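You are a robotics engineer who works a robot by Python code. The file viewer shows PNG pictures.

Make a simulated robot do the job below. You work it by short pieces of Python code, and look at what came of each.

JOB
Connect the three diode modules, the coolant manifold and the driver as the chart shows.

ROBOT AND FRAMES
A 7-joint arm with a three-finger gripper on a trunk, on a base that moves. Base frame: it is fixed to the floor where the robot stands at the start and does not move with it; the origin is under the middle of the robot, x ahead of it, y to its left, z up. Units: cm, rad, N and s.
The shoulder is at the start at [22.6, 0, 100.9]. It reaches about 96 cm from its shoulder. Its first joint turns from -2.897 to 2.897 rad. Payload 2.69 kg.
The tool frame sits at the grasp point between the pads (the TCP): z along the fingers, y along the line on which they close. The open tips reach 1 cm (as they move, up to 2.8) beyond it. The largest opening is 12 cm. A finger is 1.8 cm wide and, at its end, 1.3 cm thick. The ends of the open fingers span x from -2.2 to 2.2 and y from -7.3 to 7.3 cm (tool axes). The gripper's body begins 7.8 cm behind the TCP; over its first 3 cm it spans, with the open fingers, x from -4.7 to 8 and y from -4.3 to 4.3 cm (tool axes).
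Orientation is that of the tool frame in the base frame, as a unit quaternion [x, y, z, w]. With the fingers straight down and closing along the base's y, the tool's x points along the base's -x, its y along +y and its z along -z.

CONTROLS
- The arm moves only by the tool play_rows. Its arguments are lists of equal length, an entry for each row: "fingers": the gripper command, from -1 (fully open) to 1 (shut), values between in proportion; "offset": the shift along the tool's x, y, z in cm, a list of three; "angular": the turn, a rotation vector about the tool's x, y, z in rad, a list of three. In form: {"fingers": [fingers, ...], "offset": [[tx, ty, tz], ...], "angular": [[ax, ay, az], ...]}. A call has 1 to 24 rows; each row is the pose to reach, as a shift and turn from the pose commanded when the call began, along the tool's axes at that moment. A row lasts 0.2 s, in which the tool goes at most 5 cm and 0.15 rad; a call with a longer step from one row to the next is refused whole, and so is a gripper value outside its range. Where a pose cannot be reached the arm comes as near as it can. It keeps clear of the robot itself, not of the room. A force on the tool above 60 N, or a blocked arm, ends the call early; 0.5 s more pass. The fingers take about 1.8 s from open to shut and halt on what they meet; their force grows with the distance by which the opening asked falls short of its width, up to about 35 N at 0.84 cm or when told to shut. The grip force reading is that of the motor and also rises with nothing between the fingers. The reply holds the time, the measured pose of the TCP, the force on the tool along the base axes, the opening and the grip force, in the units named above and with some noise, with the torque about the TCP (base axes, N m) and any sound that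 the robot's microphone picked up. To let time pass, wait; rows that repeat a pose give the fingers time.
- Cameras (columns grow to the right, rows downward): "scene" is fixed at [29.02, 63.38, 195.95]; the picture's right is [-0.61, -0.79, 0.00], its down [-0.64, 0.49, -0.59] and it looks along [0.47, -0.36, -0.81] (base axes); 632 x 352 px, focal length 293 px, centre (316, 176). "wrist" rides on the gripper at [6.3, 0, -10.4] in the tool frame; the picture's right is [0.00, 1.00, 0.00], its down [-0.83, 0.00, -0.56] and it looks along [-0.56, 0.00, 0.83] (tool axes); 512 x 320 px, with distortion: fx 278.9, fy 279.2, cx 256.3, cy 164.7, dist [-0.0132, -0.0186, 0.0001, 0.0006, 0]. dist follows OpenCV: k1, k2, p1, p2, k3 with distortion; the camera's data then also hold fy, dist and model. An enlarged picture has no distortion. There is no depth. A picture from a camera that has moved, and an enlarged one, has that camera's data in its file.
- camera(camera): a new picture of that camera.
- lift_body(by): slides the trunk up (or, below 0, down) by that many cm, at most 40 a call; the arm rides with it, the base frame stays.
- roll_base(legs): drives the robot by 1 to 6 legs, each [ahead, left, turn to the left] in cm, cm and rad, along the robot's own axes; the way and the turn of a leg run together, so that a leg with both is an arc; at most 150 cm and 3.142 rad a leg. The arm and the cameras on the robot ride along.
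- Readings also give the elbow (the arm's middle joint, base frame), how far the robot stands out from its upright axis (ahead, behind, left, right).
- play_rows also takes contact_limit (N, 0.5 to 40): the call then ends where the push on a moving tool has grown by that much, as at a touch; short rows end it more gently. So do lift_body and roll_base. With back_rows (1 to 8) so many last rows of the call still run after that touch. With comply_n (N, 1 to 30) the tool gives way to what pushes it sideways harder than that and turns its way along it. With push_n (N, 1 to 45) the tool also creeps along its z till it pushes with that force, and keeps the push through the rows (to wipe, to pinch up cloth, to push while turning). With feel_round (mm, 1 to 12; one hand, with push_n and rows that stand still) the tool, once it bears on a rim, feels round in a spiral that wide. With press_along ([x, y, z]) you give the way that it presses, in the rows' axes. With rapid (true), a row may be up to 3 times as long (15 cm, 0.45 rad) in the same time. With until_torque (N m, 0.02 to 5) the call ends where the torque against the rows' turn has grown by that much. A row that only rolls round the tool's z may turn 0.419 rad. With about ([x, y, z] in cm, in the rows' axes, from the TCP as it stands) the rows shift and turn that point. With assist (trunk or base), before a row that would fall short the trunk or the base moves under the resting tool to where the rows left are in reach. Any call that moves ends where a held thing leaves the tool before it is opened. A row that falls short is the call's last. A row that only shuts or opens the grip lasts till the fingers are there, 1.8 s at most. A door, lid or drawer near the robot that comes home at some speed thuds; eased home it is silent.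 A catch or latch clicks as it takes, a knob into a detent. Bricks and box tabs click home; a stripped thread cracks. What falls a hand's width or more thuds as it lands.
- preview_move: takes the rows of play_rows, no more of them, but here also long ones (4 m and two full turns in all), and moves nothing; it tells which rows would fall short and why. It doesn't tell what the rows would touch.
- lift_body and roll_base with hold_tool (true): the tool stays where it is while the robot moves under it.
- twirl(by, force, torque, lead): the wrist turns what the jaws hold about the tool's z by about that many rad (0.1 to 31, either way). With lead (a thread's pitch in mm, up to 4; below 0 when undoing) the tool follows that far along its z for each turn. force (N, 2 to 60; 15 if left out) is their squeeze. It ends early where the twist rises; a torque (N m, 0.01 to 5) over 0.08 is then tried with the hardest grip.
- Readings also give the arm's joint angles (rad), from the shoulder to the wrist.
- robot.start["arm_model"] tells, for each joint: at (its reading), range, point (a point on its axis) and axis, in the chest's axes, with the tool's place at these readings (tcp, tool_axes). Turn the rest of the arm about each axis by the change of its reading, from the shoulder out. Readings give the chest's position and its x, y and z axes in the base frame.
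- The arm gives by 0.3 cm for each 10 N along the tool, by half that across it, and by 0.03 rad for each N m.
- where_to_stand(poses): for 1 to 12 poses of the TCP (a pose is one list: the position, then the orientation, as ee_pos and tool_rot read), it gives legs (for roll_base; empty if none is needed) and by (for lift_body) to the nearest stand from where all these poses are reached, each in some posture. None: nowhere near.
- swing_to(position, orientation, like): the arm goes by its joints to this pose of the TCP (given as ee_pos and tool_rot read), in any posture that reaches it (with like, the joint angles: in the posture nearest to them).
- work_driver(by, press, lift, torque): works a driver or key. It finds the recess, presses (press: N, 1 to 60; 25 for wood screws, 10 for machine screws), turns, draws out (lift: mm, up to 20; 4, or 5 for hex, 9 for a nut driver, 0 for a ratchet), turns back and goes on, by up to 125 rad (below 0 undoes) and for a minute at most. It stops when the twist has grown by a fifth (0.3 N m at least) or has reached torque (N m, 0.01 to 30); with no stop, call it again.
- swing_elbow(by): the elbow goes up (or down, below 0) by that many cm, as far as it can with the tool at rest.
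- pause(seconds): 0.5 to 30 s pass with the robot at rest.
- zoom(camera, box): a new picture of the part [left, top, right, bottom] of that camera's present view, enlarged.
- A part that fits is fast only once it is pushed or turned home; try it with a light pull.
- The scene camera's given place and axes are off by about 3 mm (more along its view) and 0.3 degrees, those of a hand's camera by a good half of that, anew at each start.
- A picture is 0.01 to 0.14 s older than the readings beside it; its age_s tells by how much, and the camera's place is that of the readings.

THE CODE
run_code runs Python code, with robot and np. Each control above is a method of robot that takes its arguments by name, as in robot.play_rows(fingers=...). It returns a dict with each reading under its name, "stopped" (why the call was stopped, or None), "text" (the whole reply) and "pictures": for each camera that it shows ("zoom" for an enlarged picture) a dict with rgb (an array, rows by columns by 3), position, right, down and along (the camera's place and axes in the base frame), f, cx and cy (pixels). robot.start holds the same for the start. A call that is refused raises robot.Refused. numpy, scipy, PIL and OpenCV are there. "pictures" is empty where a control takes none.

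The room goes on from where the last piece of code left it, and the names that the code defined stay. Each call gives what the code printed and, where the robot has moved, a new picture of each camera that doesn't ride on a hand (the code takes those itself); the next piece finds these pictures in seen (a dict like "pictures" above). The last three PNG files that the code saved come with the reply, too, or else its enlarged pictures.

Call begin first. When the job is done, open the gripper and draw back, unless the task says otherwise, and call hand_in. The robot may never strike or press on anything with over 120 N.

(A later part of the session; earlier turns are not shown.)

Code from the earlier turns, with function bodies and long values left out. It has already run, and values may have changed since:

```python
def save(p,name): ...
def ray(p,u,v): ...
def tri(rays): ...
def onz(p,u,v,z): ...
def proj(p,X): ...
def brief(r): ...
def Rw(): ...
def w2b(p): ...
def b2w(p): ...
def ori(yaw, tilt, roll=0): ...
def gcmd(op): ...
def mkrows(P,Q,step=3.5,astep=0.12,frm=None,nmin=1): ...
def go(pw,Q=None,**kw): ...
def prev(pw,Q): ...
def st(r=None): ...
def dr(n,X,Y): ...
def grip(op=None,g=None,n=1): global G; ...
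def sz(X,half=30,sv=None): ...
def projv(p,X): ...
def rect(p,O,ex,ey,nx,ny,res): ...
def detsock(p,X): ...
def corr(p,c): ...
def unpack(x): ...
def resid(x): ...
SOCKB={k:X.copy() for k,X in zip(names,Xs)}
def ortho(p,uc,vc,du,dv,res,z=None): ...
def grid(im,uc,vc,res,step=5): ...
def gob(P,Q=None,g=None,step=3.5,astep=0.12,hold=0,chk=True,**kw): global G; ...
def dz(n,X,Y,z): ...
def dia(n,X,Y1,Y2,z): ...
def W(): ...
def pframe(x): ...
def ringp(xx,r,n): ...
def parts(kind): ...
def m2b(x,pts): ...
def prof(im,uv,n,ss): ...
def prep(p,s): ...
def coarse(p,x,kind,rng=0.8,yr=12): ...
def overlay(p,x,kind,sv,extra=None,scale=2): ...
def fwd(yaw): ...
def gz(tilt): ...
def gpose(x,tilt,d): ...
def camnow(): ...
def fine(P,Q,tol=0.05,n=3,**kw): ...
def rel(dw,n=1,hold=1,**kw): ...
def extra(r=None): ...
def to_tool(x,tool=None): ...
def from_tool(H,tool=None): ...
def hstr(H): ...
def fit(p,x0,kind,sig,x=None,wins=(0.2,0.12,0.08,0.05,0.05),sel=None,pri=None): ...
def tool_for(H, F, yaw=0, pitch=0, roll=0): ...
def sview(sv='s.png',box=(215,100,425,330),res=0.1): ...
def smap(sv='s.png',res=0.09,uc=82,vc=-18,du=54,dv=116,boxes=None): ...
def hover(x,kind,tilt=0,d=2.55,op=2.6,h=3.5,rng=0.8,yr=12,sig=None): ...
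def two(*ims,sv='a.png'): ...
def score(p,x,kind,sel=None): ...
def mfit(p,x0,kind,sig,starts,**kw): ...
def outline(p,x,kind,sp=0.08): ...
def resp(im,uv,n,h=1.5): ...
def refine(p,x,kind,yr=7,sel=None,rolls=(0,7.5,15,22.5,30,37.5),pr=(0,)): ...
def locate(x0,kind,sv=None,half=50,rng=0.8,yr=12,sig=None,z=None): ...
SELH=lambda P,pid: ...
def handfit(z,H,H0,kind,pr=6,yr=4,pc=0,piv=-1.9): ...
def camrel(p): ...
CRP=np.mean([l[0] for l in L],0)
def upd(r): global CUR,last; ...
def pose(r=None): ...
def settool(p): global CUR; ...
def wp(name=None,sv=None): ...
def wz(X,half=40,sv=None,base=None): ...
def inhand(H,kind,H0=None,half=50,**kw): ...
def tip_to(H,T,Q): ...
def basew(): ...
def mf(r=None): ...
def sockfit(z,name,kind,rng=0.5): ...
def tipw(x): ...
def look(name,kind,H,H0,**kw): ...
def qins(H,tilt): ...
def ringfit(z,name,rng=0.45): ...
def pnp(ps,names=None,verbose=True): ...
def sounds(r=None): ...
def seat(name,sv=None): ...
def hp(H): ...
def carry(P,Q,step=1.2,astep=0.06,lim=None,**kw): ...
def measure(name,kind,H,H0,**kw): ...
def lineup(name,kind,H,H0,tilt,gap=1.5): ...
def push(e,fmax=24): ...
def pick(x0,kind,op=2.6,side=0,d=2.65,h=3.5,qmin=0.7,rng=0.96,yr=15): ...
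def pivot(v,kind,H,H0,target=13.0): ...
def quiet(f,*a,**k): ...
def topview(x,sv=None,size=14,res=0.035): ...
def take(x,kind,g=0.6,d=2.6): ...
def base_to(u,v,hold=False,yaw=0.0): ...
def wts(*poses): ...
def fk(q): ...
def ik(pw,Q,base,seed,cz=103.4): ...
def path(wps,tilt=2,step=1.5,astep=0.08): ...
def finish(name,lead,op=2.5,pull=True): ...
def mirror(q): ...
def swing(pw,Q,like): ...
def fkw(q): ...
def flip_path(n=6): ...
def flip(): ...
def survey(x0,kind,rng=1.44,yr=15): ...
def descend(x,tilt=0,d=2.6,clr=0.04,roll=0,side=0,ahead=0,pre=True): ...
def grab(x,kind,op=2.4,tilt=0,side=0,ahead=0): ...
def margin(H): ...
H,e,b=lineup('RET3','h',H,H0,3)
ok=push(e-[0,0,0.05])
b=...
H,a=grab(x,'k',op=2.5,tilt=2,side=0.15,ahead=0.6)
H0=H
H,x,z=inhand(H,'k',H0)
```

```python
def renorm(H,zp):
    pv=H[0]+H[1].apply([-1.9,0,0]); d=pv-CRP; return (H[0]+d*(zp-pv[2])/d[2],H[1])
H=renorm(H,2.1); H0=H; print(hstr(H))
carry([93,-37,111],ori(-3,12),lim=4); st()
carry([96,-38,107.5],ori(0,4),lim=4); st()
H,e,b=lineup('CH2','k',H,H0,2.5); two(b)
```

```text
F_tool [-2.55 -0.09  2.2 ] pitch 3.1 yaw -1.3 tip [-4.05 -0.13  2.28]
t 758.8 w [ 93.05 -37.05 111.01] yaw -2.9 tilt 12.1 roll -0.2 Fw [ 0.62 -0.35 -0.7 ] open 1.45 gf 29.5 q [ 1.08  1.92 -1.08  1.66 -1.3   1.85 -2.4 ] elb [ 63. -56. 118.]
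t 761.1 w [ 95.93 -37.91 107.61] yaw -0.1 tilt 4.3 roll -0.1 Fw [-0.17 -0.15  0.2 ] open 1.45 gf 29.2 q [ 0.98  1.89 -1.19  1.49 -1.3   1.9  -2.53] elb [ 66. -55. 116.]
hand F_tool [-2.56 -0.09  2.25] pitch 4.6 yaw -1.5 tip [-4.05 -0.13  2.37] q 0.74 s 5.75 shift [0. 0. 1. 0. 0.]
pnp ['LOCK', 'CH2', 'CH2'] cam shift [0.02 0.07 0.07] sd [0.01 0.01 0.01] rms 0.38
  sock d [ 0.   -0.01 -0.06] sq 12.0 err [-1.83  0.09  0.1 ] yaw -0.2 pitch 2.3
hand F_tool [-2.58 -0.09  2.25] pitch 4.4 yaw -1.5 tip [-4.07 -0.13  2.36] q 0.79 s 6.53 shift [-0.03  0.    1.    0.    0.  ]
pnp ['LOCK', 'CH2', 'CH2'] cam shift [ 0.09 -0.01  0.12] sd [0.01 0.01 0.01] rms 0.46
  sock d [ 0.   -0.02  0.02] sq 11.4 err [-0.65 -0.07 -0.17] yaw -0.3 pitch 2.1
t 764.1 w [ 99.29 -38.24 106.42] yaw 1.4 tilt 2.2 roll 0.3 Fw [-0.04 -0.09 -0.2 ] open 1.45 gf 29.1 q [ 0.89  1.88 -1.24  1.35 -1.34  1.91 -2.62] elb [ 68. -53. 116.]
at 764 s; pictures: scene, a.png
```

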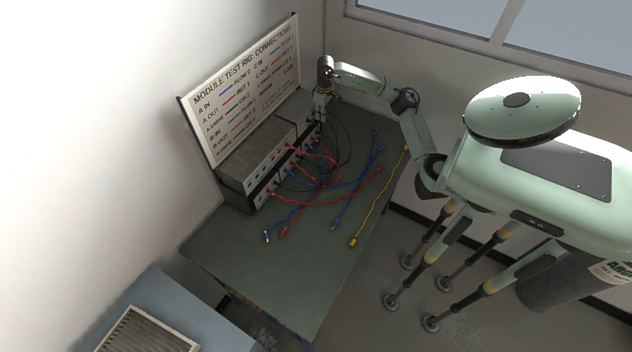

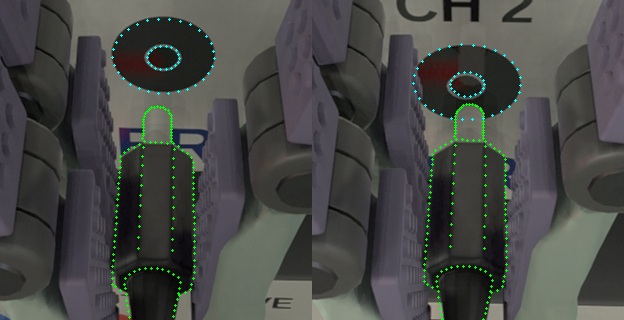

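```python
def settle(name,kind,H,H0,e,bias=0.06,n=3):
    a=None
    for i in range(n):
        if abs(e[1])<0.08 and abs(e[2]-bias)<0.1: break
        rel(np.array([-0.6,0,bias])-e,n=2,hold=3)
        H,x,e,a=measure(name,kind,H,H0,pr=1,yr=1)
    return H,e,a
H,e,a=settle('CH2','k',H,H0,e)
ok=push(e-[0,0,0.05])
if ok:
    a=finish('CH2','K3',op=2.3); two(a)
    go([92,-36,113],ori(-5,22)); 
    base_to(10,-24); st()
    go([68,-40,104],ori(-98,5)); 
    x,q,b=survey([67.9,-42,85.8,-98,0,0],'h'); two(a,b); st()
else: wz(SOCKB['CH2'],50,'a.png')
```

```text
hand F_tool [-2.57 -0.09  2.24] pitch 4.3 yaw -1.7 tip [-4.06 -0.14  2.36] q 0.76 s 6.52 shift [0. 0. 1. 0. 0.]
pnp ['LOCK', 'CH2', 'CH2'] cam shift [0.02 0.03 0.04] sd [0.01 0.01 0.01] rms 0.45
  sock d [ 0.   -0.04  0.02] sq 11.5 err [-0.56 -0.01  0.04] yaw -0.3 pitch 1.9
  depth -0.01 [-0.16 -0.4  -0.04] []
  depth 0.24 [-2.73  1.33 -0.95] []
  depth 0.43 [-2.93  0.57 -1.06] []
  depth 0.67 [-5.32  0.21 -0.61] []
  depth 0.84 [-9.93  0.9  -0.81] []
  depth 1.16 [-9.16  0.85 -1.27] ['heard: snap']
  home [101.29 -38.18 106.54] [-9.16  1.57 -1.39] []
  pull [-0.02  0.01 -0.05] [2.55 0.78 0.06] []
seat CH2 gap 0.02 [-0.06  0.15 20.92] q 0.89
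base (array([ 10.2, -23.8]), -0.006000000000000005)
t 782.5 w [ 80.42 -32.41 113.03] yaw -5.1 tilt 21.8 roll 0.1 Fw [ 0.6  -0.12 -0.4 ] open 2.27 gf 0.0 q [ 1.16  1.93 -1.    1.8  -1.35  1.76 -2.29] elb [ 49. -54. 118.]
plug [ 67.91 -41.22  85.8  -97.23   0.87  24.85] q 0.95 s 6.44
t 787.7 w [ 68.21 -39.63  94.36] yaw -97.6 tilt 0.3 roll 0.1 Fw [ 1.31 -0.51 -0.5 ] open 8.03 gf 0.1 q [ 1.51  1.8  -1.29  2.13 -1.23  1.68 -0.77] elb [ 38. -59. 113.]
at 788 s; pictures: scene, a.png
```

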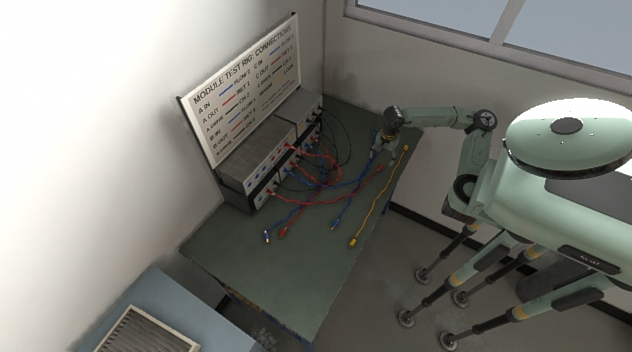

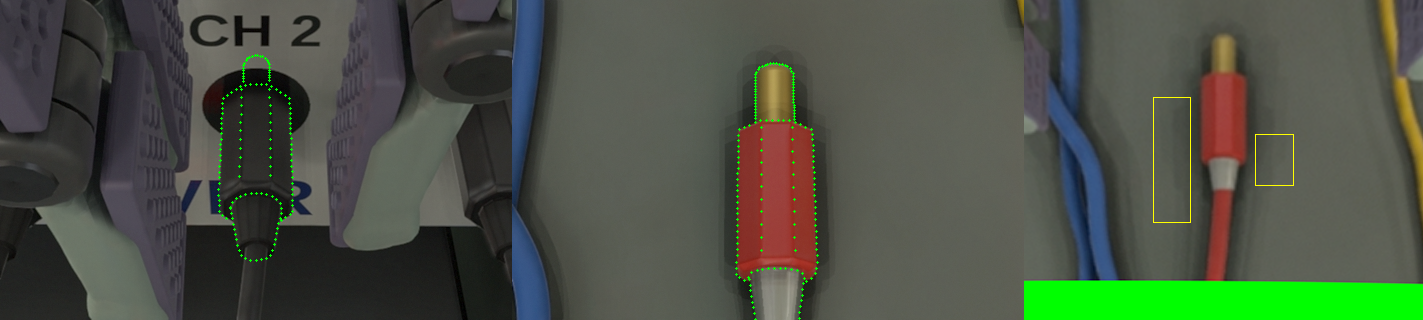

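```python
H,a=grab(x,'h',op=2.6,tilt=2)
H=renorm(H,0.5*((H[0]+H[1].apply([-1.9,0,0]))[2]+2.1)); H0=H
path([(70,-28,97,-70),(77,-14,105,-35)])
path([(81,-10,109,-10)],tilt=10)
base_to(22,-18,hold=True)
path([(95,-7,107.5,-2)],tilt=4)
H,e,b=lineup('RET1','h',H,H0,2.5); H,e,_=settle('RET1','h',H,H0,e); two(a,b)
sz(w2b([88,-12,95]),45,'b.png');
```

```text
t 794.0 w [ 68.14 -38.55  87.91] yaw -97.1 tilt 1.6 roll 0.4 Fw [-0.19  0.07  5.9 ] open 2.53 gf 0.2 q [ 1.48  1.75 -1.44  2.21 -1.37  1.59 -0.71] elb [ 39. -60. 111.]
before F_tool [-2.38  0.09  1.96] pitch 3.9 yaw -0.1 tip [-3.88  0.09  2.06] q 0.83
before F_tool [-2.62  0.12  2.14] pitch 3.7 yaw -0.1 tip [-4.12  0.12  2.24] q 0.94
t 796.5 w [ 68.17 -38.31  87.81] yaw -97.2 tilt 1.8 roll 0.5 Fw [ 1.4  -0.54  4.  ] open 1.48 gf 28.5 q [ 1.48  1.75 -1.44  2.22 -1.38  1.59 -0.7 ] elb [ 39. -60. 111.]
hand F_tool [-2.78 -0.08  2.13] pitch 3.5 yaw -0.7 tip [-4.27 -0.1   2.22] q 0.95 s 6.61 shift [-0.15  0.02  0.   -1.    0.  ]
  at [ 70. -28.  97.] yaw -70 F [ 0.   0.1 -0.3] q [ 1.2  1.9 -1.2  2.1 -1.2  1.7 -0.9] elb [ 48. -55. 115.] []
  at [ 77. -14. 105.] yaw -35 F [ 0.   0.  -0.2] q [ 0.7  1.9 -1.2  1.8 -1.2  1.8 -1.4] elb [ 60. -44. 118.] []
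  at [ 81. -10. 109.] yaw -10 F [ 0.3 -0.2 -0.7] q [ 0.6  2.  -1.2  1.6 -1.3  1.8 -1.8] elb [ 62. -39. 120.] []
base (array([ 21.59, -18.45]), -0.006000000000000005)
  at [ 95.  -7. 108.] yaw -2 F [-0.3 -0.6  0.1] q [ 0.6  1.9 -1.2  1.5 -1.3  1.9 -2.1] elb [ 74. -34. 117.] []
hand F_tool [-2.81 -0.12  2.18] pitch 3.6 yaw -1.5 tip [-4.3  -0.16  2.28] q 0.91 s 6.92 shift [ 0.  0.  0. -1.  0.]
pnp ['FLOW1', 'FLOW2', 'RET1', 'SENSOR', 'AIN', 'RET1'] cam shift [-0.03 -0.07 -0.06] sd [0.   0.01 0.01] rms 0.39
  sock d [ 0.   -0.01 -0.07] sq 12.0 err [-1.78  0.03  0.06] yaw -0.9 pitch 1.0
hand F_tool [-2.81 -0.11  2.16] pitch 3.0 yaw -1.2 tip [-4.31 -0.14  2.24] q 0.84 s 6.89 shift [ 0.  0. -1.  0.  0.]
pnp ['FLOW1', 'FLOW2', 'RET1', 'SENSOR', 'AIN', 'RET1'] cam shift [ 0.1  -0.04 -0.08] sd [0.01 0.01 0.01] rms 0.41
  sock d [0.   0.02 0.04] sq 11.4 err [-0.76  0.01 -0.03] yaw -0.5 pitch 0.5
t 813.0 w [ 98.95  -7.02 106.43] yaw 0.6 tilt 2.3 roll 0.0 Fw [ 0.11 -0.26  0.1 ] open 1.48 gf 28.2 q [ 0.5   1.9  -1.26  1.36 -1.34  1.91 -2.22] elb [ 76. -32. 116.]
at 813 s; pictures: scene, a.png, b.png
```

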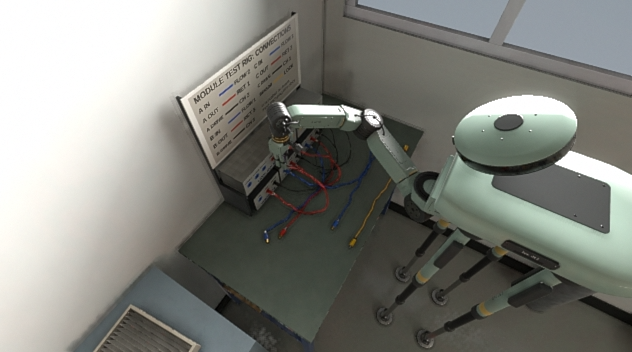

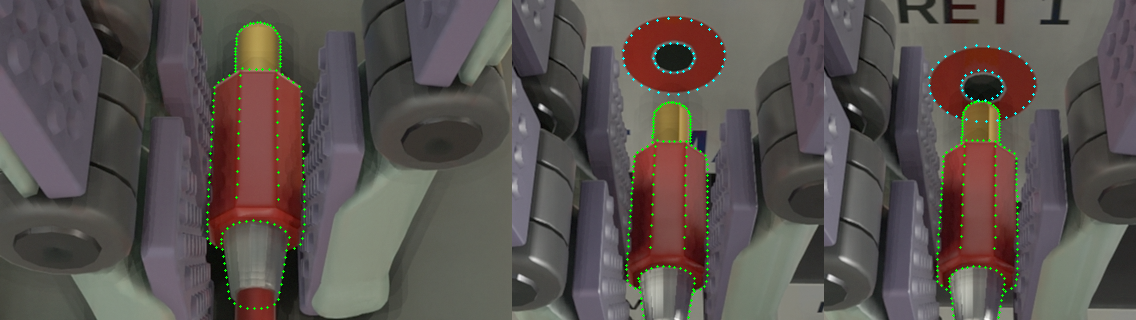

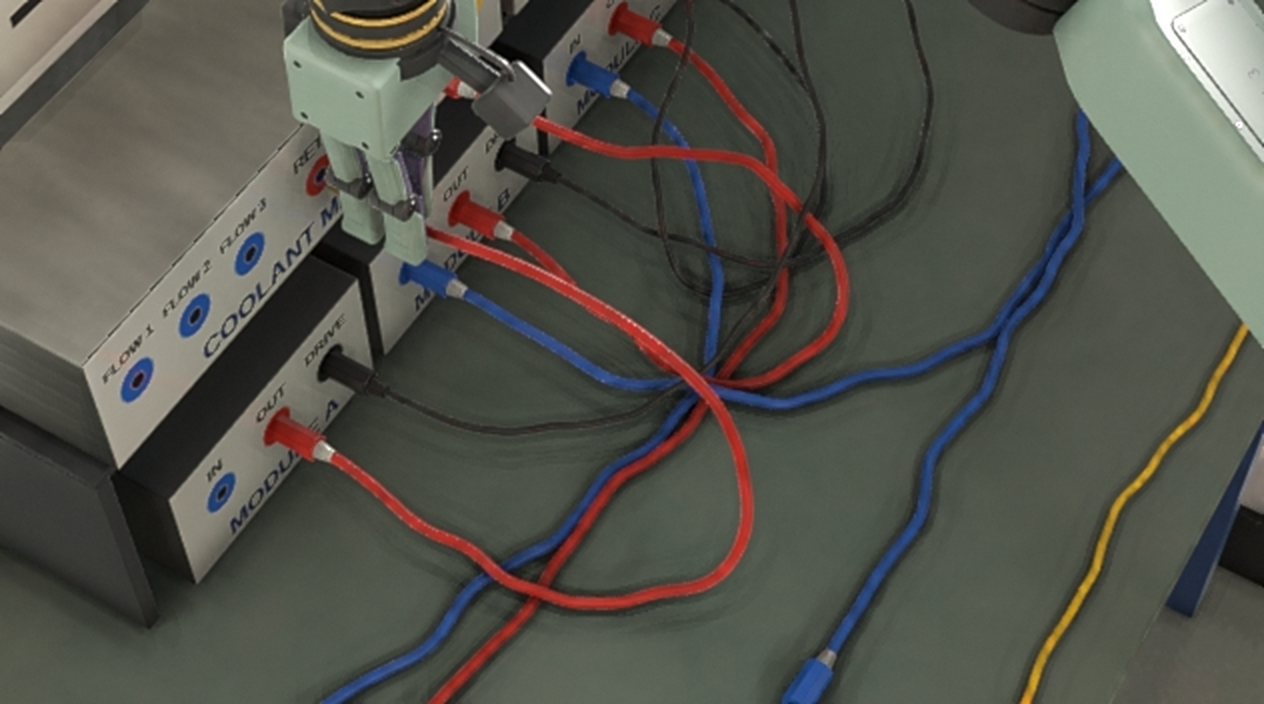

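```python
ok=push(e-[0,0,0.03])
if ok:
    a=finish('RET1','R3',op=2.4); two(a)
    go([92,-7,113],ori(-5,22)); 
    base_to(0,-10); st()
    go([64,-10,106],ori(-50,5)); go([66,-10,105],ori(-90,0)); st()
    smap('b.png')
else: wz(SOCKB['RET1'],50,'a.png')
```

```text
depth 0.05 [-1.97  0.12  0.83] []
  depth 0.34 [-3.31 -0.83  0.72] []
  depth 0.67 [-3.73 -0.54  1.62] []
  depth 0.81 [-7.16 -1.76  1.9 ] []
  depth 1.01 [-11.17  -1.97   0.81] []
  depth 1.06 [-15.59  -1.57   0.72] []
  depth 1.39 [-11.75  -1.61   0.55] ['heard: snap']
  home [101.15  -7.06 106.45] [-15.82  -2.22   0.17] []
  pull [-0.11  0.04  0.08] [ 1.68 -2.12  2.32] []
seat RET1 gap 0.02 [-0.23 -0.84 23.66] q 0.98
base (array([ 0.33, -9.74]), -0.010000000000000009)
t 832.8 w [ 70.4    1.65 112.94] yaw -4.6 tilt 22.0 roll -0.2 Fw [-0.3   0.33  0.5 ] open 2.36 gf 0.0 q [ 0.71  2.02 -1.07  1.77 -1.39  1.81 -1.9 ] elb [ 49. -28. 121.]
t 837.1 w [ 66.22 -10.01 104.89] yaw -90.3 tilt -0.0 roll -0.2 Fw [0.45 0.9  0.5 ] open 2.36 gf 0.1 q [ 1.02  1.99 -1.23  1.82 -1.06  1.77 -0.65] elb [ 43. -36. 120.]
at 837 s; pictures: scene, a.png, b.png
```

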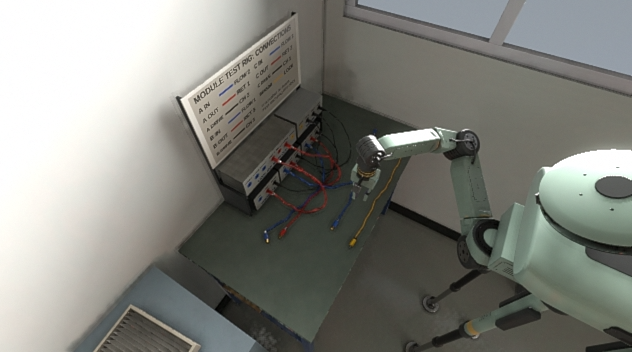

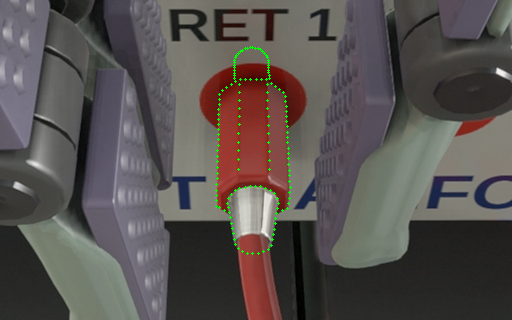

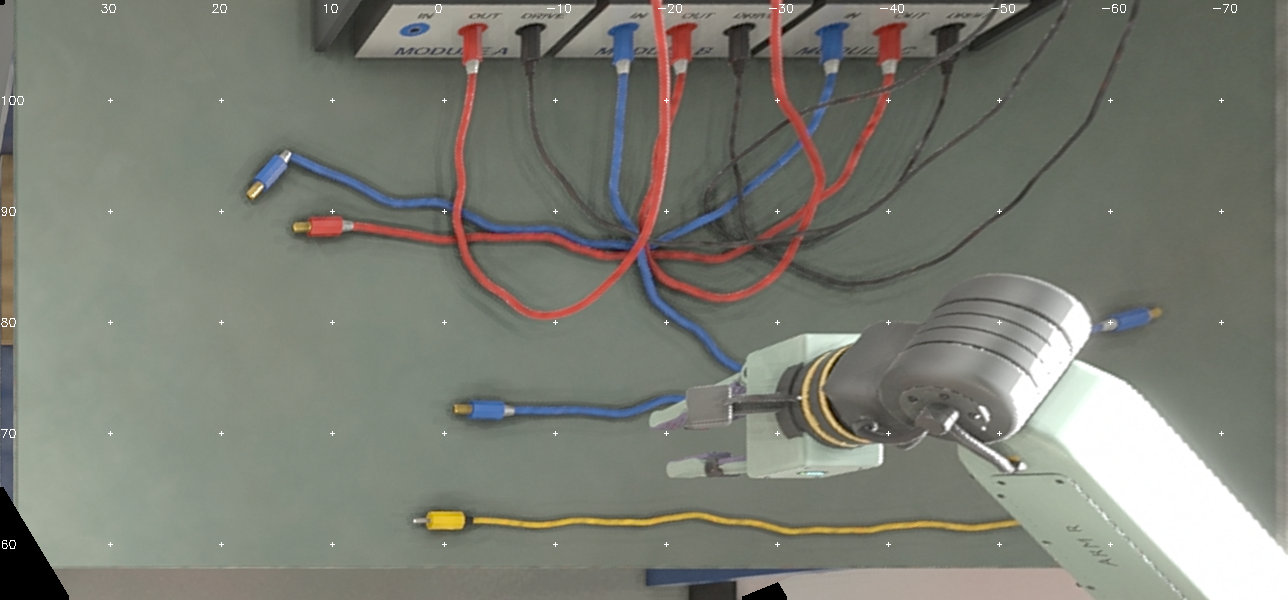

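```python
go([68,-10,104],ori(-90,0))
quiet(flip); st()
go([70,14,103],ori(88,0))
base_to(14,-8); st()
x,q,b=survey([88.7,12.2,85.8,90,0,0],'h'); two(b); st()
```

```text
t 852.0 w [ 67.91 -10.48 104.21] yaw 89.2 tilt -0.0 roll 0.3 Fw [ 0.26  0.11 -0.1 ] open 2.36 gf 0.1 q [-0.98  1.98  1.26  1.77  1.09  1.77  0.68] elb [ 44.  15. 119.]
base (array([13.73, -8.13]), -0.008000000000000007)
t 856.2 w [ 83.76  15.54 103.03] yaw 88.0 tilt -0.3 roll 0.2 Fw [ 0.43 -0.27  0.6 ] open 2.36 gf 0.2 q [-1.27  1.88  1.3   1.5   1.26  1.85  1.29] elb [ 50.  23. 115.]
plug [88.53 12.55 85.8  91.58  1.   21.1 ] q 0.96 s 6.73
t 858.2 w [88.43  9.56 94.42] yaw 90.0 tilt 0.3 roll 0.1 Fw [ 0.2   0.24 -0.7 ] open 7.95 gf 0.2 q [-1.13  1.79  1.43  1.54  1.36  1.72  1.12] elb [ 55.  22. 112.]
at 858 s; pictures: scene, a.png
```

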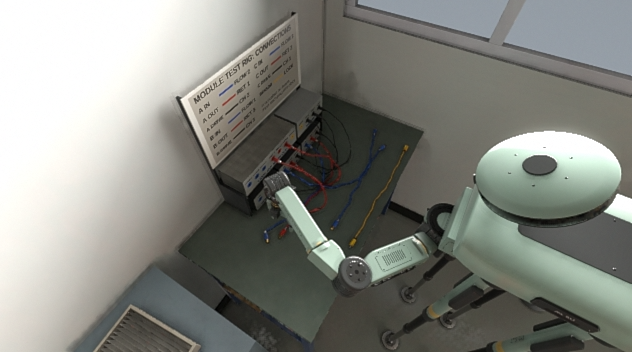

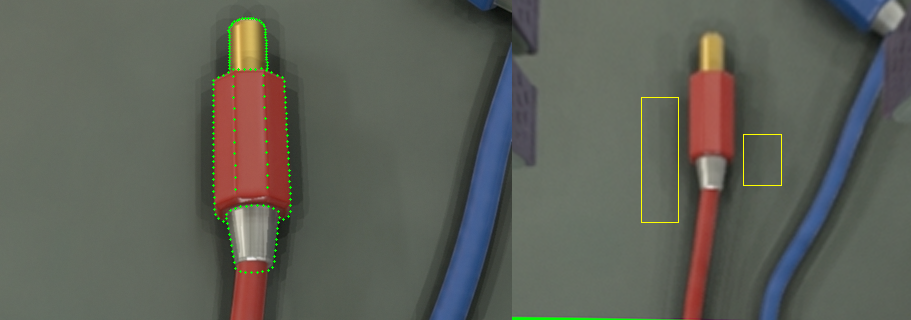

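```python
H,a=grab(x,'h',op=2.5,tilt=2)
H=renorm(H,0.5*((H[0]+H[1].apply([-1.9,0,0]))[2]+2.1)); H0=H
base_to(9,-8,hold=True)
for p in [(78,6.5,91.5,105),(69,0,92,120),(64.5,-9,93,125)]:
    carry(p[:3],ori(p[3],2),lim=4); st()
H,x,z=inhand(H,'h',H0); two(a,overlay(z,x,'h',None,scale=1))
sz(w2b([80,-12,90]),48,'b.png');
```

```text
t 864.3 w [88.61  9.88 87.77] yaw 91.8 tilt 1.8 roll -0.0 Fw [-0.34  0.78  1.8 ] open 2.51 gf 0.4 q [-1.14  1.72  1.52  1.59  1.45  1.63  1.07] elb [ 55.  22. 109.]
before F_tool [-2.54 -0.07  2.25] pitch 2.8 yaw -0.0 tip [-4.04 -0.07  2.33] q 0.96
t 865.9 w [88.61  9.91 87.85] yaw 91.8 tilt 1.7 roll 0.1 Fw [0.04 0.09 0.3 ] open 1.46 gf 27.0 q [-1.14  1.72  1.52  1.59  1.45  1.63  1.07] elb [ 55.  22. 109.]
hand F_tool [-2.62 -0.08  2.24] pitch 2.3 yaw -0.5 tip [-4.12 -0.1   2.3 ] q 0.98 s 6.77 shift [-0.06 -0.02  0.    0.    0.  ]
base (array([ 8.61, -7.96]), -0.008000000000000007)
t 874.3 w [78.04  6.51 91.64] yaw 104.8 tilt 2.0 roll 0.4 Fw [-1.1   0.21  0.5 ] open 1.46 gf 27.1 q [-1.23  1.79  1.45  1.8   1.35  1.67  0.71] elb [ 47.  23. 112.]
t 879.3 w [69.    0.12 91.82] yaw 120.3 tilt 2.0 roll -0.3 Fw [-0.28  0.11  0.  ] open 1.46 gf 26.8 q [-1.33  1.84  1.38  2.15  1.25  1.61  0.19] elb [ 43.  24. 114.]
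t 883.9 w [64.57 -9.2  93.12] yaw 125.0 tilt 1.8 roll -0.0 Fw [ 0.93  0.18 -0.1 ] open 1.46 gf 26.6 q [-1.21  1.93  1.31  2.3   1.13  1.55 -0.18] elb [ 47.  21. 117.]
hand F_tool [-2.61 -0.11  2.22] pitch 2.7 yaw -1.2 tip [-4.1  -0.14  2.29] q 0.98 s 6.63 shift [ 0.  0.  0. -1.  0.]
at 884 s; pictures: scene, a.png, b.png
```

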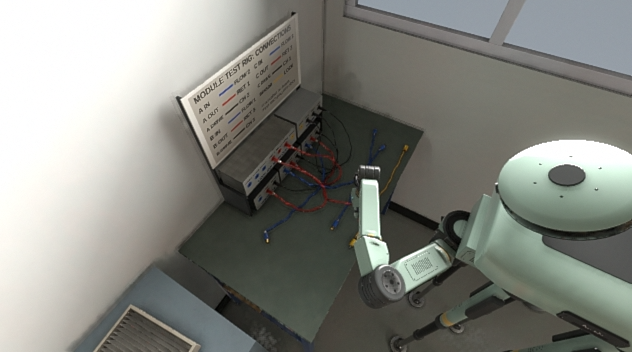

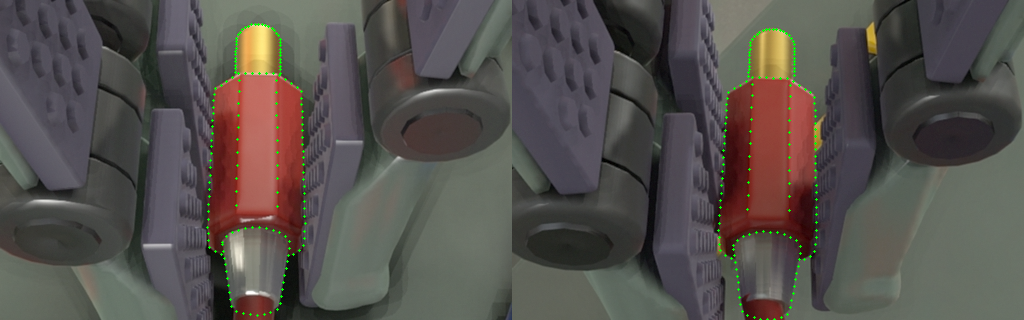

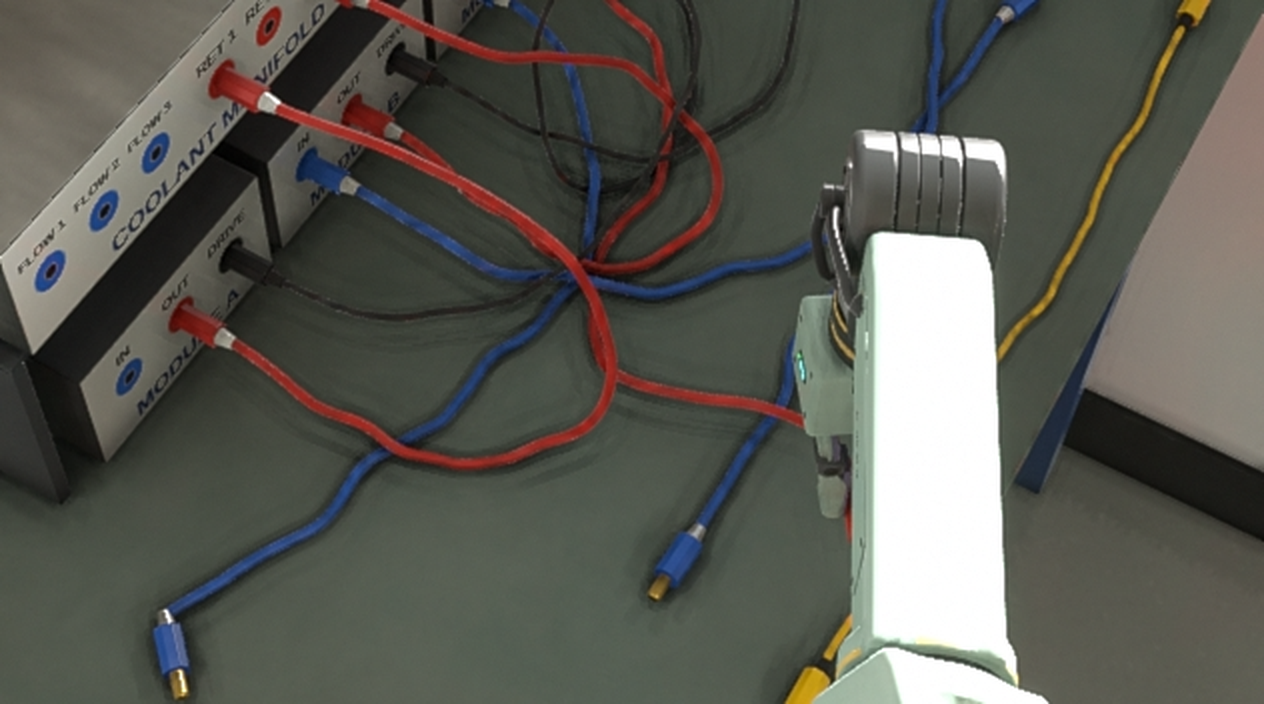

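```python
carry([72,-12,102],ori(90,2),lim=4); st()
carry([80,-12,108.5],ori(45,8),lim=4); st()
base_to(22,-6,hold=True); st()
carry([88,-12,109],ori(12,8),lim=4); st()
H,x,z=inhand(H,'h',H0); two(overlay(z,x,'h',None,scale=1))
sz(w2b([88,-16,95]),42,'b.png');
```

```text
t 889.1 w [ 72.05 -12.   101.92] yaw 90.2 tilt 1.9 roll -0.1 Fw [-0.18  0.93 -0.3 ] open 1.46 gf 26.7 q [-0.98  1.94  1.22  1.96  1.11  1.77  0.48] elb [ 53.  17. 118.]
t 893.7 w [ 80.07 -12.   108.57] yaw 44.8 tilt 7.7 roll -0.1 Fw [-0.03  1.3  -0.6 ] open 1.46 gf 27.2 q [-0.79  1.95  1.18  1.64  1.28  1.93  1.4 ] elb [ 57.  12. 118.]
base (array([22.46, -6.29]), -0.0050000000000000044)
t 897.2 w [ 80.05 -11.98 108.57] yaw 44.8 tilt 7.7 roll -0.1 Fw [ 0.2   0.24 -0.8 ] open 1.46 gf 27.1 q [-0.94  1.97  0.98  2.03  1.05  1.93  1.08] elb [ 67.  18. 120.]
t 900.8 w [ 88.04 -12.01 109.15] yaw 12.0 tilt 8.1 roll 0.1 Fw [-0.52  0.31  0.5 ] open 1.46 gf 26.8 q [-0.87  1.96  1.07  1.83  1.19  1.88  1.83] elb [ 68.  16. 119.]
hand F_tool [-2.62 -0.08  2.21] pitch 2.3 yaw -0.8 tip [-4.11 -0.1   2.27] q 0.90 s 6.91 shift [0. 0. 0. 0. 0.]
at 901 s; pictures: scene, a.png, b.png
```

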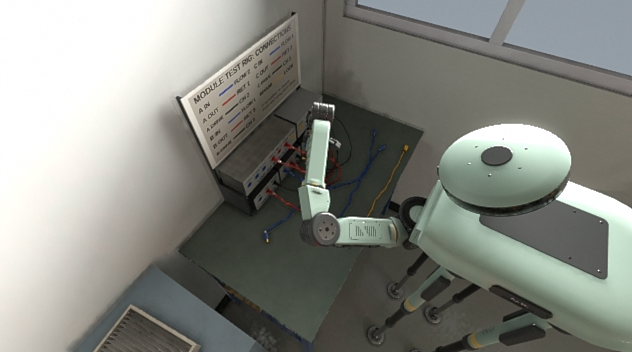

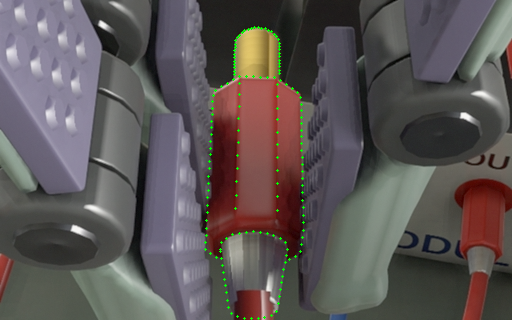

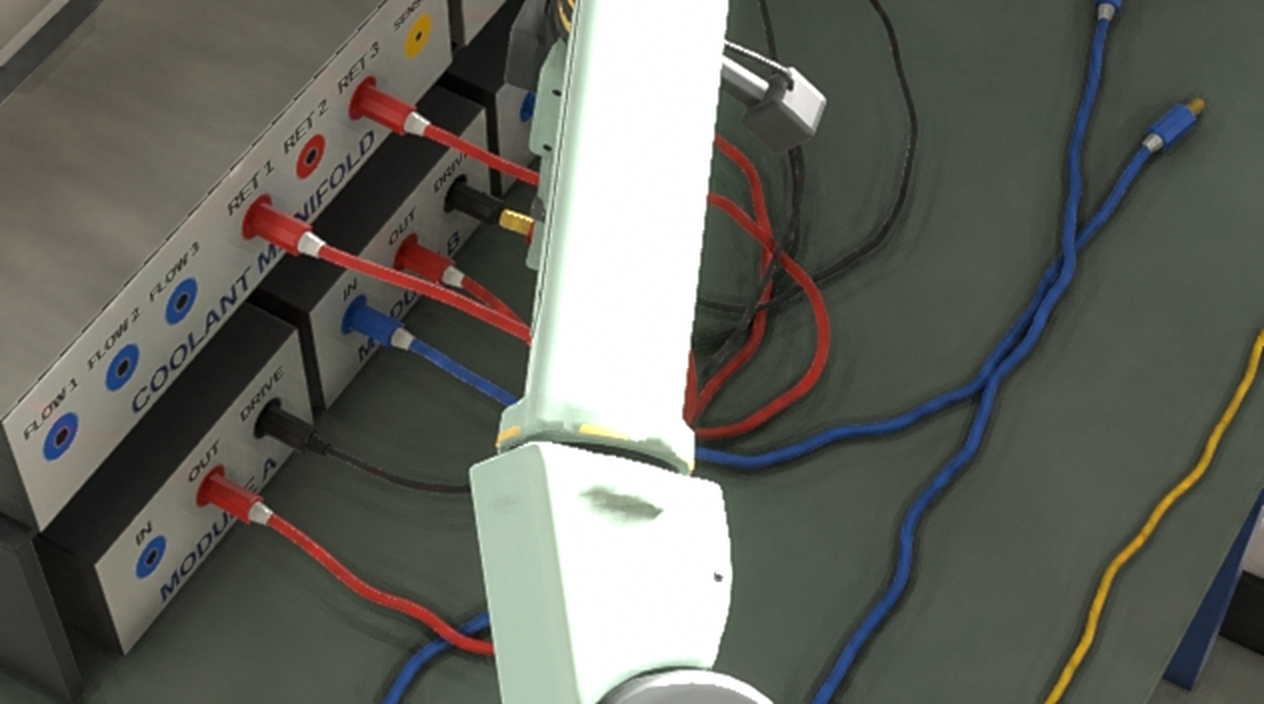

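```python
carry([96,-11.6,107.5],ori(1,3),lim=4); st()
H,e,b=lineup('RET2','h',H,H0,2.0); H,e,_=settle('RET2','h',H,H0,e); two(b); wp(None,'b.png');
```

```text
t 904.5 w [ 95.96 -11.77 107.43] yaw 0.8 tilt 3.0 roll -0.3 Fw [ 0.32 -0.55 -0.3 ] open 1.46 gf 27.3 q [-0.72  1.9   1.19  1.52  1.28  1.91  2.2 ] elb [ 73.  14. 117.]
hand F_tool [-2.61 -0.1   2.23] pitch 3.0 yaw -0.9 tip [-4.11 -0.12  2.31] q 0.97 s 6.90 shift [ 0.   -0.02  1.    0.    0.  ]
pnp ['FLOW2', 'FLOW3', 'RET2', 'SENSOR', 'AIN', 'RET2'] cam shift [0.04 0.09 0.05] sd [0. 0. 0.] rms 0.37
  sock d [ 0.   -0.02 -0.06] sq 12.0 err [-1.81  0.13  0.07] yaw 0.1 pitch 0.9
hand F_tool [-2.61 -0.08  2.21] pitch 2.3 yaw -0.8 tip [-4.11 -0.1   2.27] q 0.92 s 6.89 shift [0. 0. 0. 0. 0.]
pnp ['FLOW2', 'FLOW3', 'RET2', 'SENSOR', 'AIN', 'RET2'] cam shift [ 0.   -0.04  0.07] sd [0.   0.   0.01] rms 0.39
  sock d [ 0.   -0.06  0.01] sq 11.3 err [-0.72  0.04 -0.02] yaw 0.2 pitch 0.4
t 906.6 w [ 99.15 -11.63 106.54] yaw 1.1 tilt 2.0 roll 0.4 Fw [-0.63  0.03 -0.8 ] open 1.46 gf 27.1 q [-0.65  1.9   1.25  1.4   1.32  1.92  2.28] elb [ 74.  11. 117.]
at 907 s; pictures: scene, a.png, b.png
```

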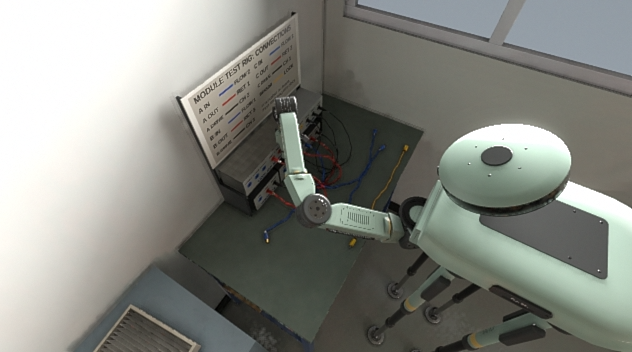

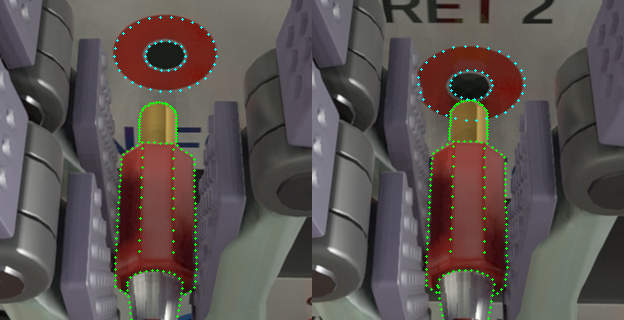

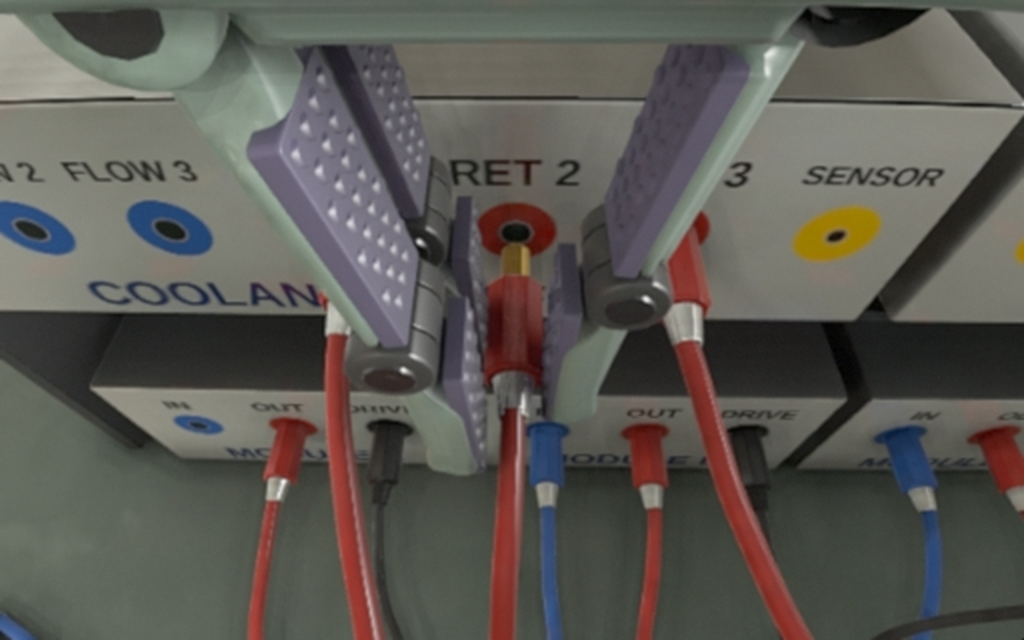

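```python
ok=push(e-[0,0.04,0.04])
if ok:
    a=finish('RET2','R1',op=2.2); two(a)
    go([93,-8,113],ori(10,22)); go([86,20,106],ori(70,8)); st()
    base_to(14,-6); go([74,38,102],ori(90,0)); st()
    smap('b.png')
else: wz(SOCKB['RET2'],50,'a.png')
```

```text
depth -0.14 [-0.2   0.17 -0.32] []
  depth 0.24 [-2.16  0.34  0.82] []
  depth 0.50 [-6.15  1.2  -0.41] []
  depth 0.77 [-4.9   0.96 -0.66] []
  depth 0.91 [-9.16  0.26 -0.96] []
  depth 0.96 [-13.95   1.24   0.36] []
  depth 1.27 [-11.98   2.33   0.74] []
  depth 1.41 [-12.     2.     1.25] ['heard: snap']
  home [101.36 -11.66 106.65] [-15.26   2.     0.45] []
  pull [-0.04  0.01 -0.05] [ 2.34  1.3  -0.47] []
seat RET2 gap 0.01 [ 0.33 -0.29 25.07] q 0.99
t 927.9 w [ 86.09  19.93 105.92] yaw 69.7 tilt 7.6 roll 0.3 Fw [ 0.79 -0.73 -0.5 ] open 2.13 gf 0.1 q [-1.45  1.9   1.19  1.69  1.32  1.89  1.59] elb [ 53.  27. 117.]
base (array([14.17, -6.22]), -0.008000000000000007)
t 930.9 w [ 74.07  38.08 102.17] yaw 90.1 tilt -0.2 roll 0.3 Fw [-0.33 -0.3   0.2 ] open 2.13 gf 0.1 q [-1.54  1.85  1.34  1.27  1.36  1.87  1.76] elb [ 41.  28. 115.]
at 931 s; pictures: scene, a.png, b.png
```

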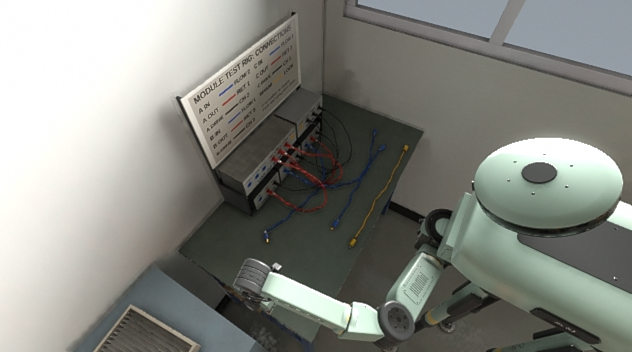

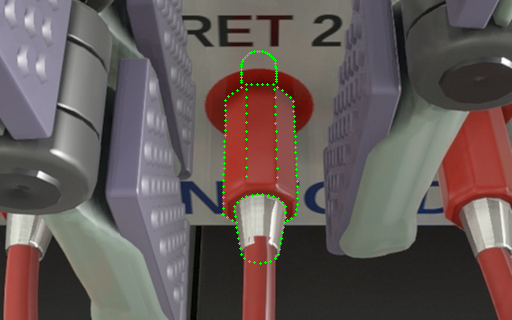

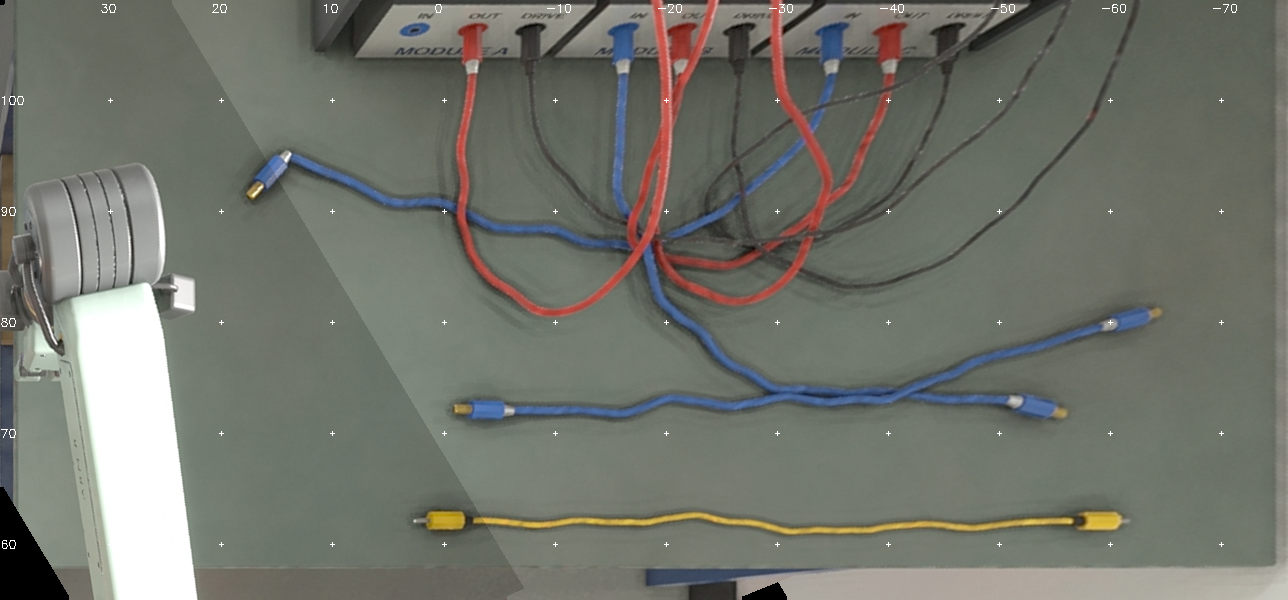

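```python
go([88,20,98],ori(135,0)); st()
x,q,b=survey([92.7,17.0,85.8,136,0,0],'h'); two(b); st()
```

```text
t 933.5 w [87.82 20.04 98.21] yaw 134.7 tilt -0.2 roll -0.4 Fw [-0.4  -0.49 -0.1 ] open 2.13 gf 0.0 q [-1.2   1.87  1.46  1.37  1.3   1.73  0.57] elb [ 53.  24. 115.]
plug [ 92.36  16.96  85.8  137.69   1.41  23.89] q 0.94 s 6.27
t 934.8 w [94.61 15.04 93.94] yaw 136.1 tilt -0.0 roll 0.0 Fw [-0.18 -0.47  0.8 ] open 8.02 gf 0.0 q [-0.97  1.82  1.54  1.2   1.35  1.68  0.52] elb [ 59.  21. 113.]
at 935 s; pictures: scene, a.png
```

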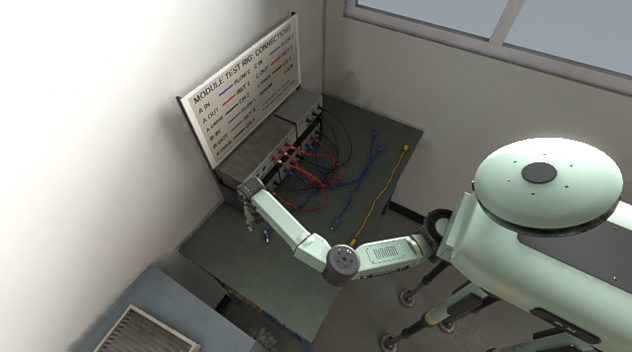

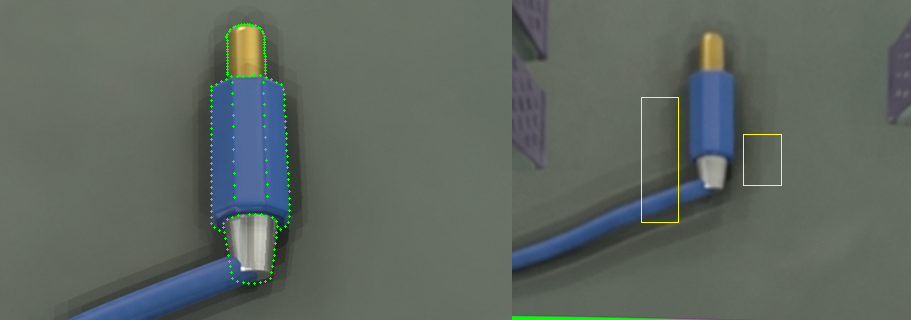

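```python
grip(2.6,n=5)
descend(x,d=0.9)
grip(0.9,n=4); st()
rel([0,0,0.6],n=2)
P=W(); go([92.5,16.5,P[2]],ori(80,0),step=0.6,astep=0.06); st()
go([92.5,16.5,87.85],ori(80,0),step=0.2,hold=1); grip(2.8,n=3); rel([0,0,3],n=3)
x,q,b=survey(np.r_[np.array([92.5,16.5,85.8])+0.9*fwd(80),80,0,0],'h'); two(b); st()
```

```text
t 941.6 w [93.13 16.37 87.87] yaw 137.7 tilt 0.0 roll -0.2 Fw [-1.23  0.69  1.6 ] open 2.58 gf 0.0 q [-1.05  1.74  1.59  1.32  1.4   1.59  0.46] elb [ 57.  23. 110.]
t 943.0 w [93.05 16.35 87.81] yaw 137.7 tilt 0.0 roll -0.1 Fw [ 0.94  0.49 -0.1 ] open 1.52 gf 19.8 q [-1.05  1.74  1.59  1.32  1.4   1.59  0.46] elb [ 57.  23. 110.]
t 947.5 w [92.54 16.26 88.37] yaw 79.8 tilt -0.1 roll -0.1 Fw [-0.18  0.93 -0.1 ] open 1.52 gf 19.6 q [-1.06  1.72  1.55  1.34  1.43  1.62  1.46] elb [ 57.  23. 109.]
plug [92.64 17.34 85.8  79.67  1.32 27.27] q 0.96 s 6.73
t 951.6 w [92.19 14.62 94.32] yaw 79.9 tilt 0.0 roll 0.2 Fw [-0.45 -0.04  0.2 ] open 7.95 gf 0.0 q [-1.05  1.8   1.49  1.33  1.36  1.7   1.44] elb [ 57.  22. 112.]
at 952 s; pictures: scene, a.png
```

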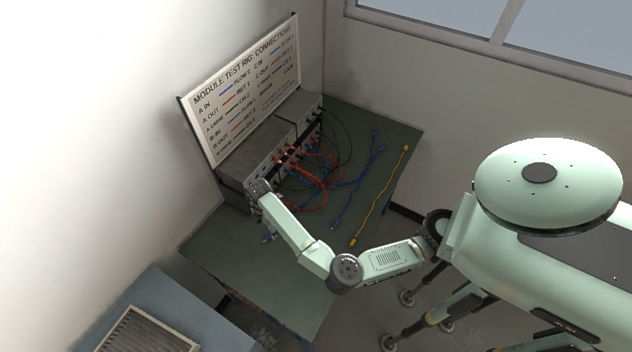

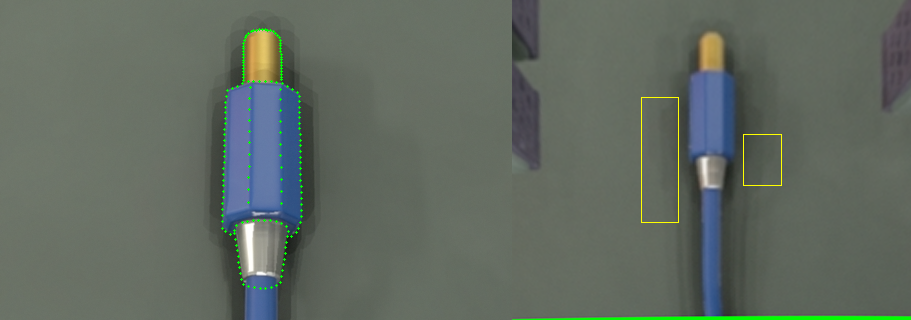

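```python
H,a=grab(x,'h',op=2.5,tilt=2)
H=renorm(H,0.5*((H[0]+H[1].apply([-1.9,0,0]))[2]+2.1)); H0=H
carry([80,11,91.5],ori(100,2),lim=4); st()
base_to(7,-8,hold=True)
for p in [(69,5,92,115),(62,-7,93,125),(70,-10,104,90)]:
    carry(p[:3],ori(p[3],2),lim=4); st()
carry([80,-9,111],ori(45,14),lim=4); st()
H,x,z=inhand(H,'h',H0); two(a,overlay(z,x,'h',None,scale=1))
sz(w2b([86,-12,93]),45,'b.png');
```

```text
t 957.9 w [92.35 14.84 87.9 ] yaw 79.7 tilt 2.0 roll -0.1 Fw [0.42 0.8  2.4 ] open 2.47 gf 0.0 q [-1.06  1.73  1.56  1.4   1.45  1.61  1.4 ] elb [ 57.  23. 110.]
before F_tool [-2.55  0.09  2.23] pitch 3.2 yaw -0.1 tip [-4.05  0.09  2.31] q 0.93
t 959.5 w [92.31 14.83 87.71] yaw 79.7 tilt 1.9 roll -0.1 Fw [-0.24  0.2   1.3 ] open 1.57 gf 28.6 q [-1.06  1.73  1.56  1.4   1.45  1.61  1.4 ] elb [ 57.  23. 110.]
hand F_tool [-2.6  -0.09  2.21] pitch 2.7 yaw -0.6 tip [-4.1  -0.1   2.28] q 0.94 s 6.41 shift [-0.03 -0.02  0.    0.    0.  ]
t 966.4 w [79.92 11.08 91.36] yaw 100.2 tilt 2.2 roll -0.1 Fw [-0.2  -0.24  0.5 ] open 1.57 gf 28.4 q [-1.35  1.82  1.46  1.9   1.33  1.62  0.81] elb [ 48.  27. 113.]
base (array([ 6.79, -7.49]), -0.008000000000000007)
t 974.2 w [68.95  4.99 92.15] yaw 114.9 tilt 1.9 roll -0.2 Fw [ 0.69 -0.16 -0.1 ] open 1.57 gf 28.6 q [-1.38  1.87  1.42  2.06  1.25  1.59  0.43] elb [ 40.  25. 115.]
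t 980.2 w [62.   -7.12 92.94] yaw 125.4 tilt 2.1 roll -0.1 Fw [ 0.44 -0.81 -0.5 ] open 1.57 gf 28.0 q [-1.26  1.92  1.31  2.32  1.14  1.55 -0.15] elb [ 43.  23. 117.]
t 986.2 w [ 70.08  -9.89 104.15] yaw 89.8 tilt 1.7 roll 0.2 Fw [-0.94 -0.49 -1.1 ] open 1.57 gf 28.1 q [-1.01  1.95  1.18  1.92  1.08  1.81  0.53] elb [ 50.  18. 119.]
t 991.5 w [ 79.95  -9.11 110.98] yaw 44.8 tilt 14.4 roll 0.2 Fw [-0.1   0.57  0.5 ] open 1.57 gf 28.3 q [-0.8   2.01  1.19  1.59  1.36  1.94  1.49] elb [ 54.  12. 120.]
hand F_tool [-2.6  -0.09  2.2 ] pitch 2.7 yaw -0.8 tip [-4.1  -0.12  2.27] q 0.95 s 6.50 shift [0. 0. 1. 0. 0.]
at 992 s; pictures: scene, a.png, b.png
```

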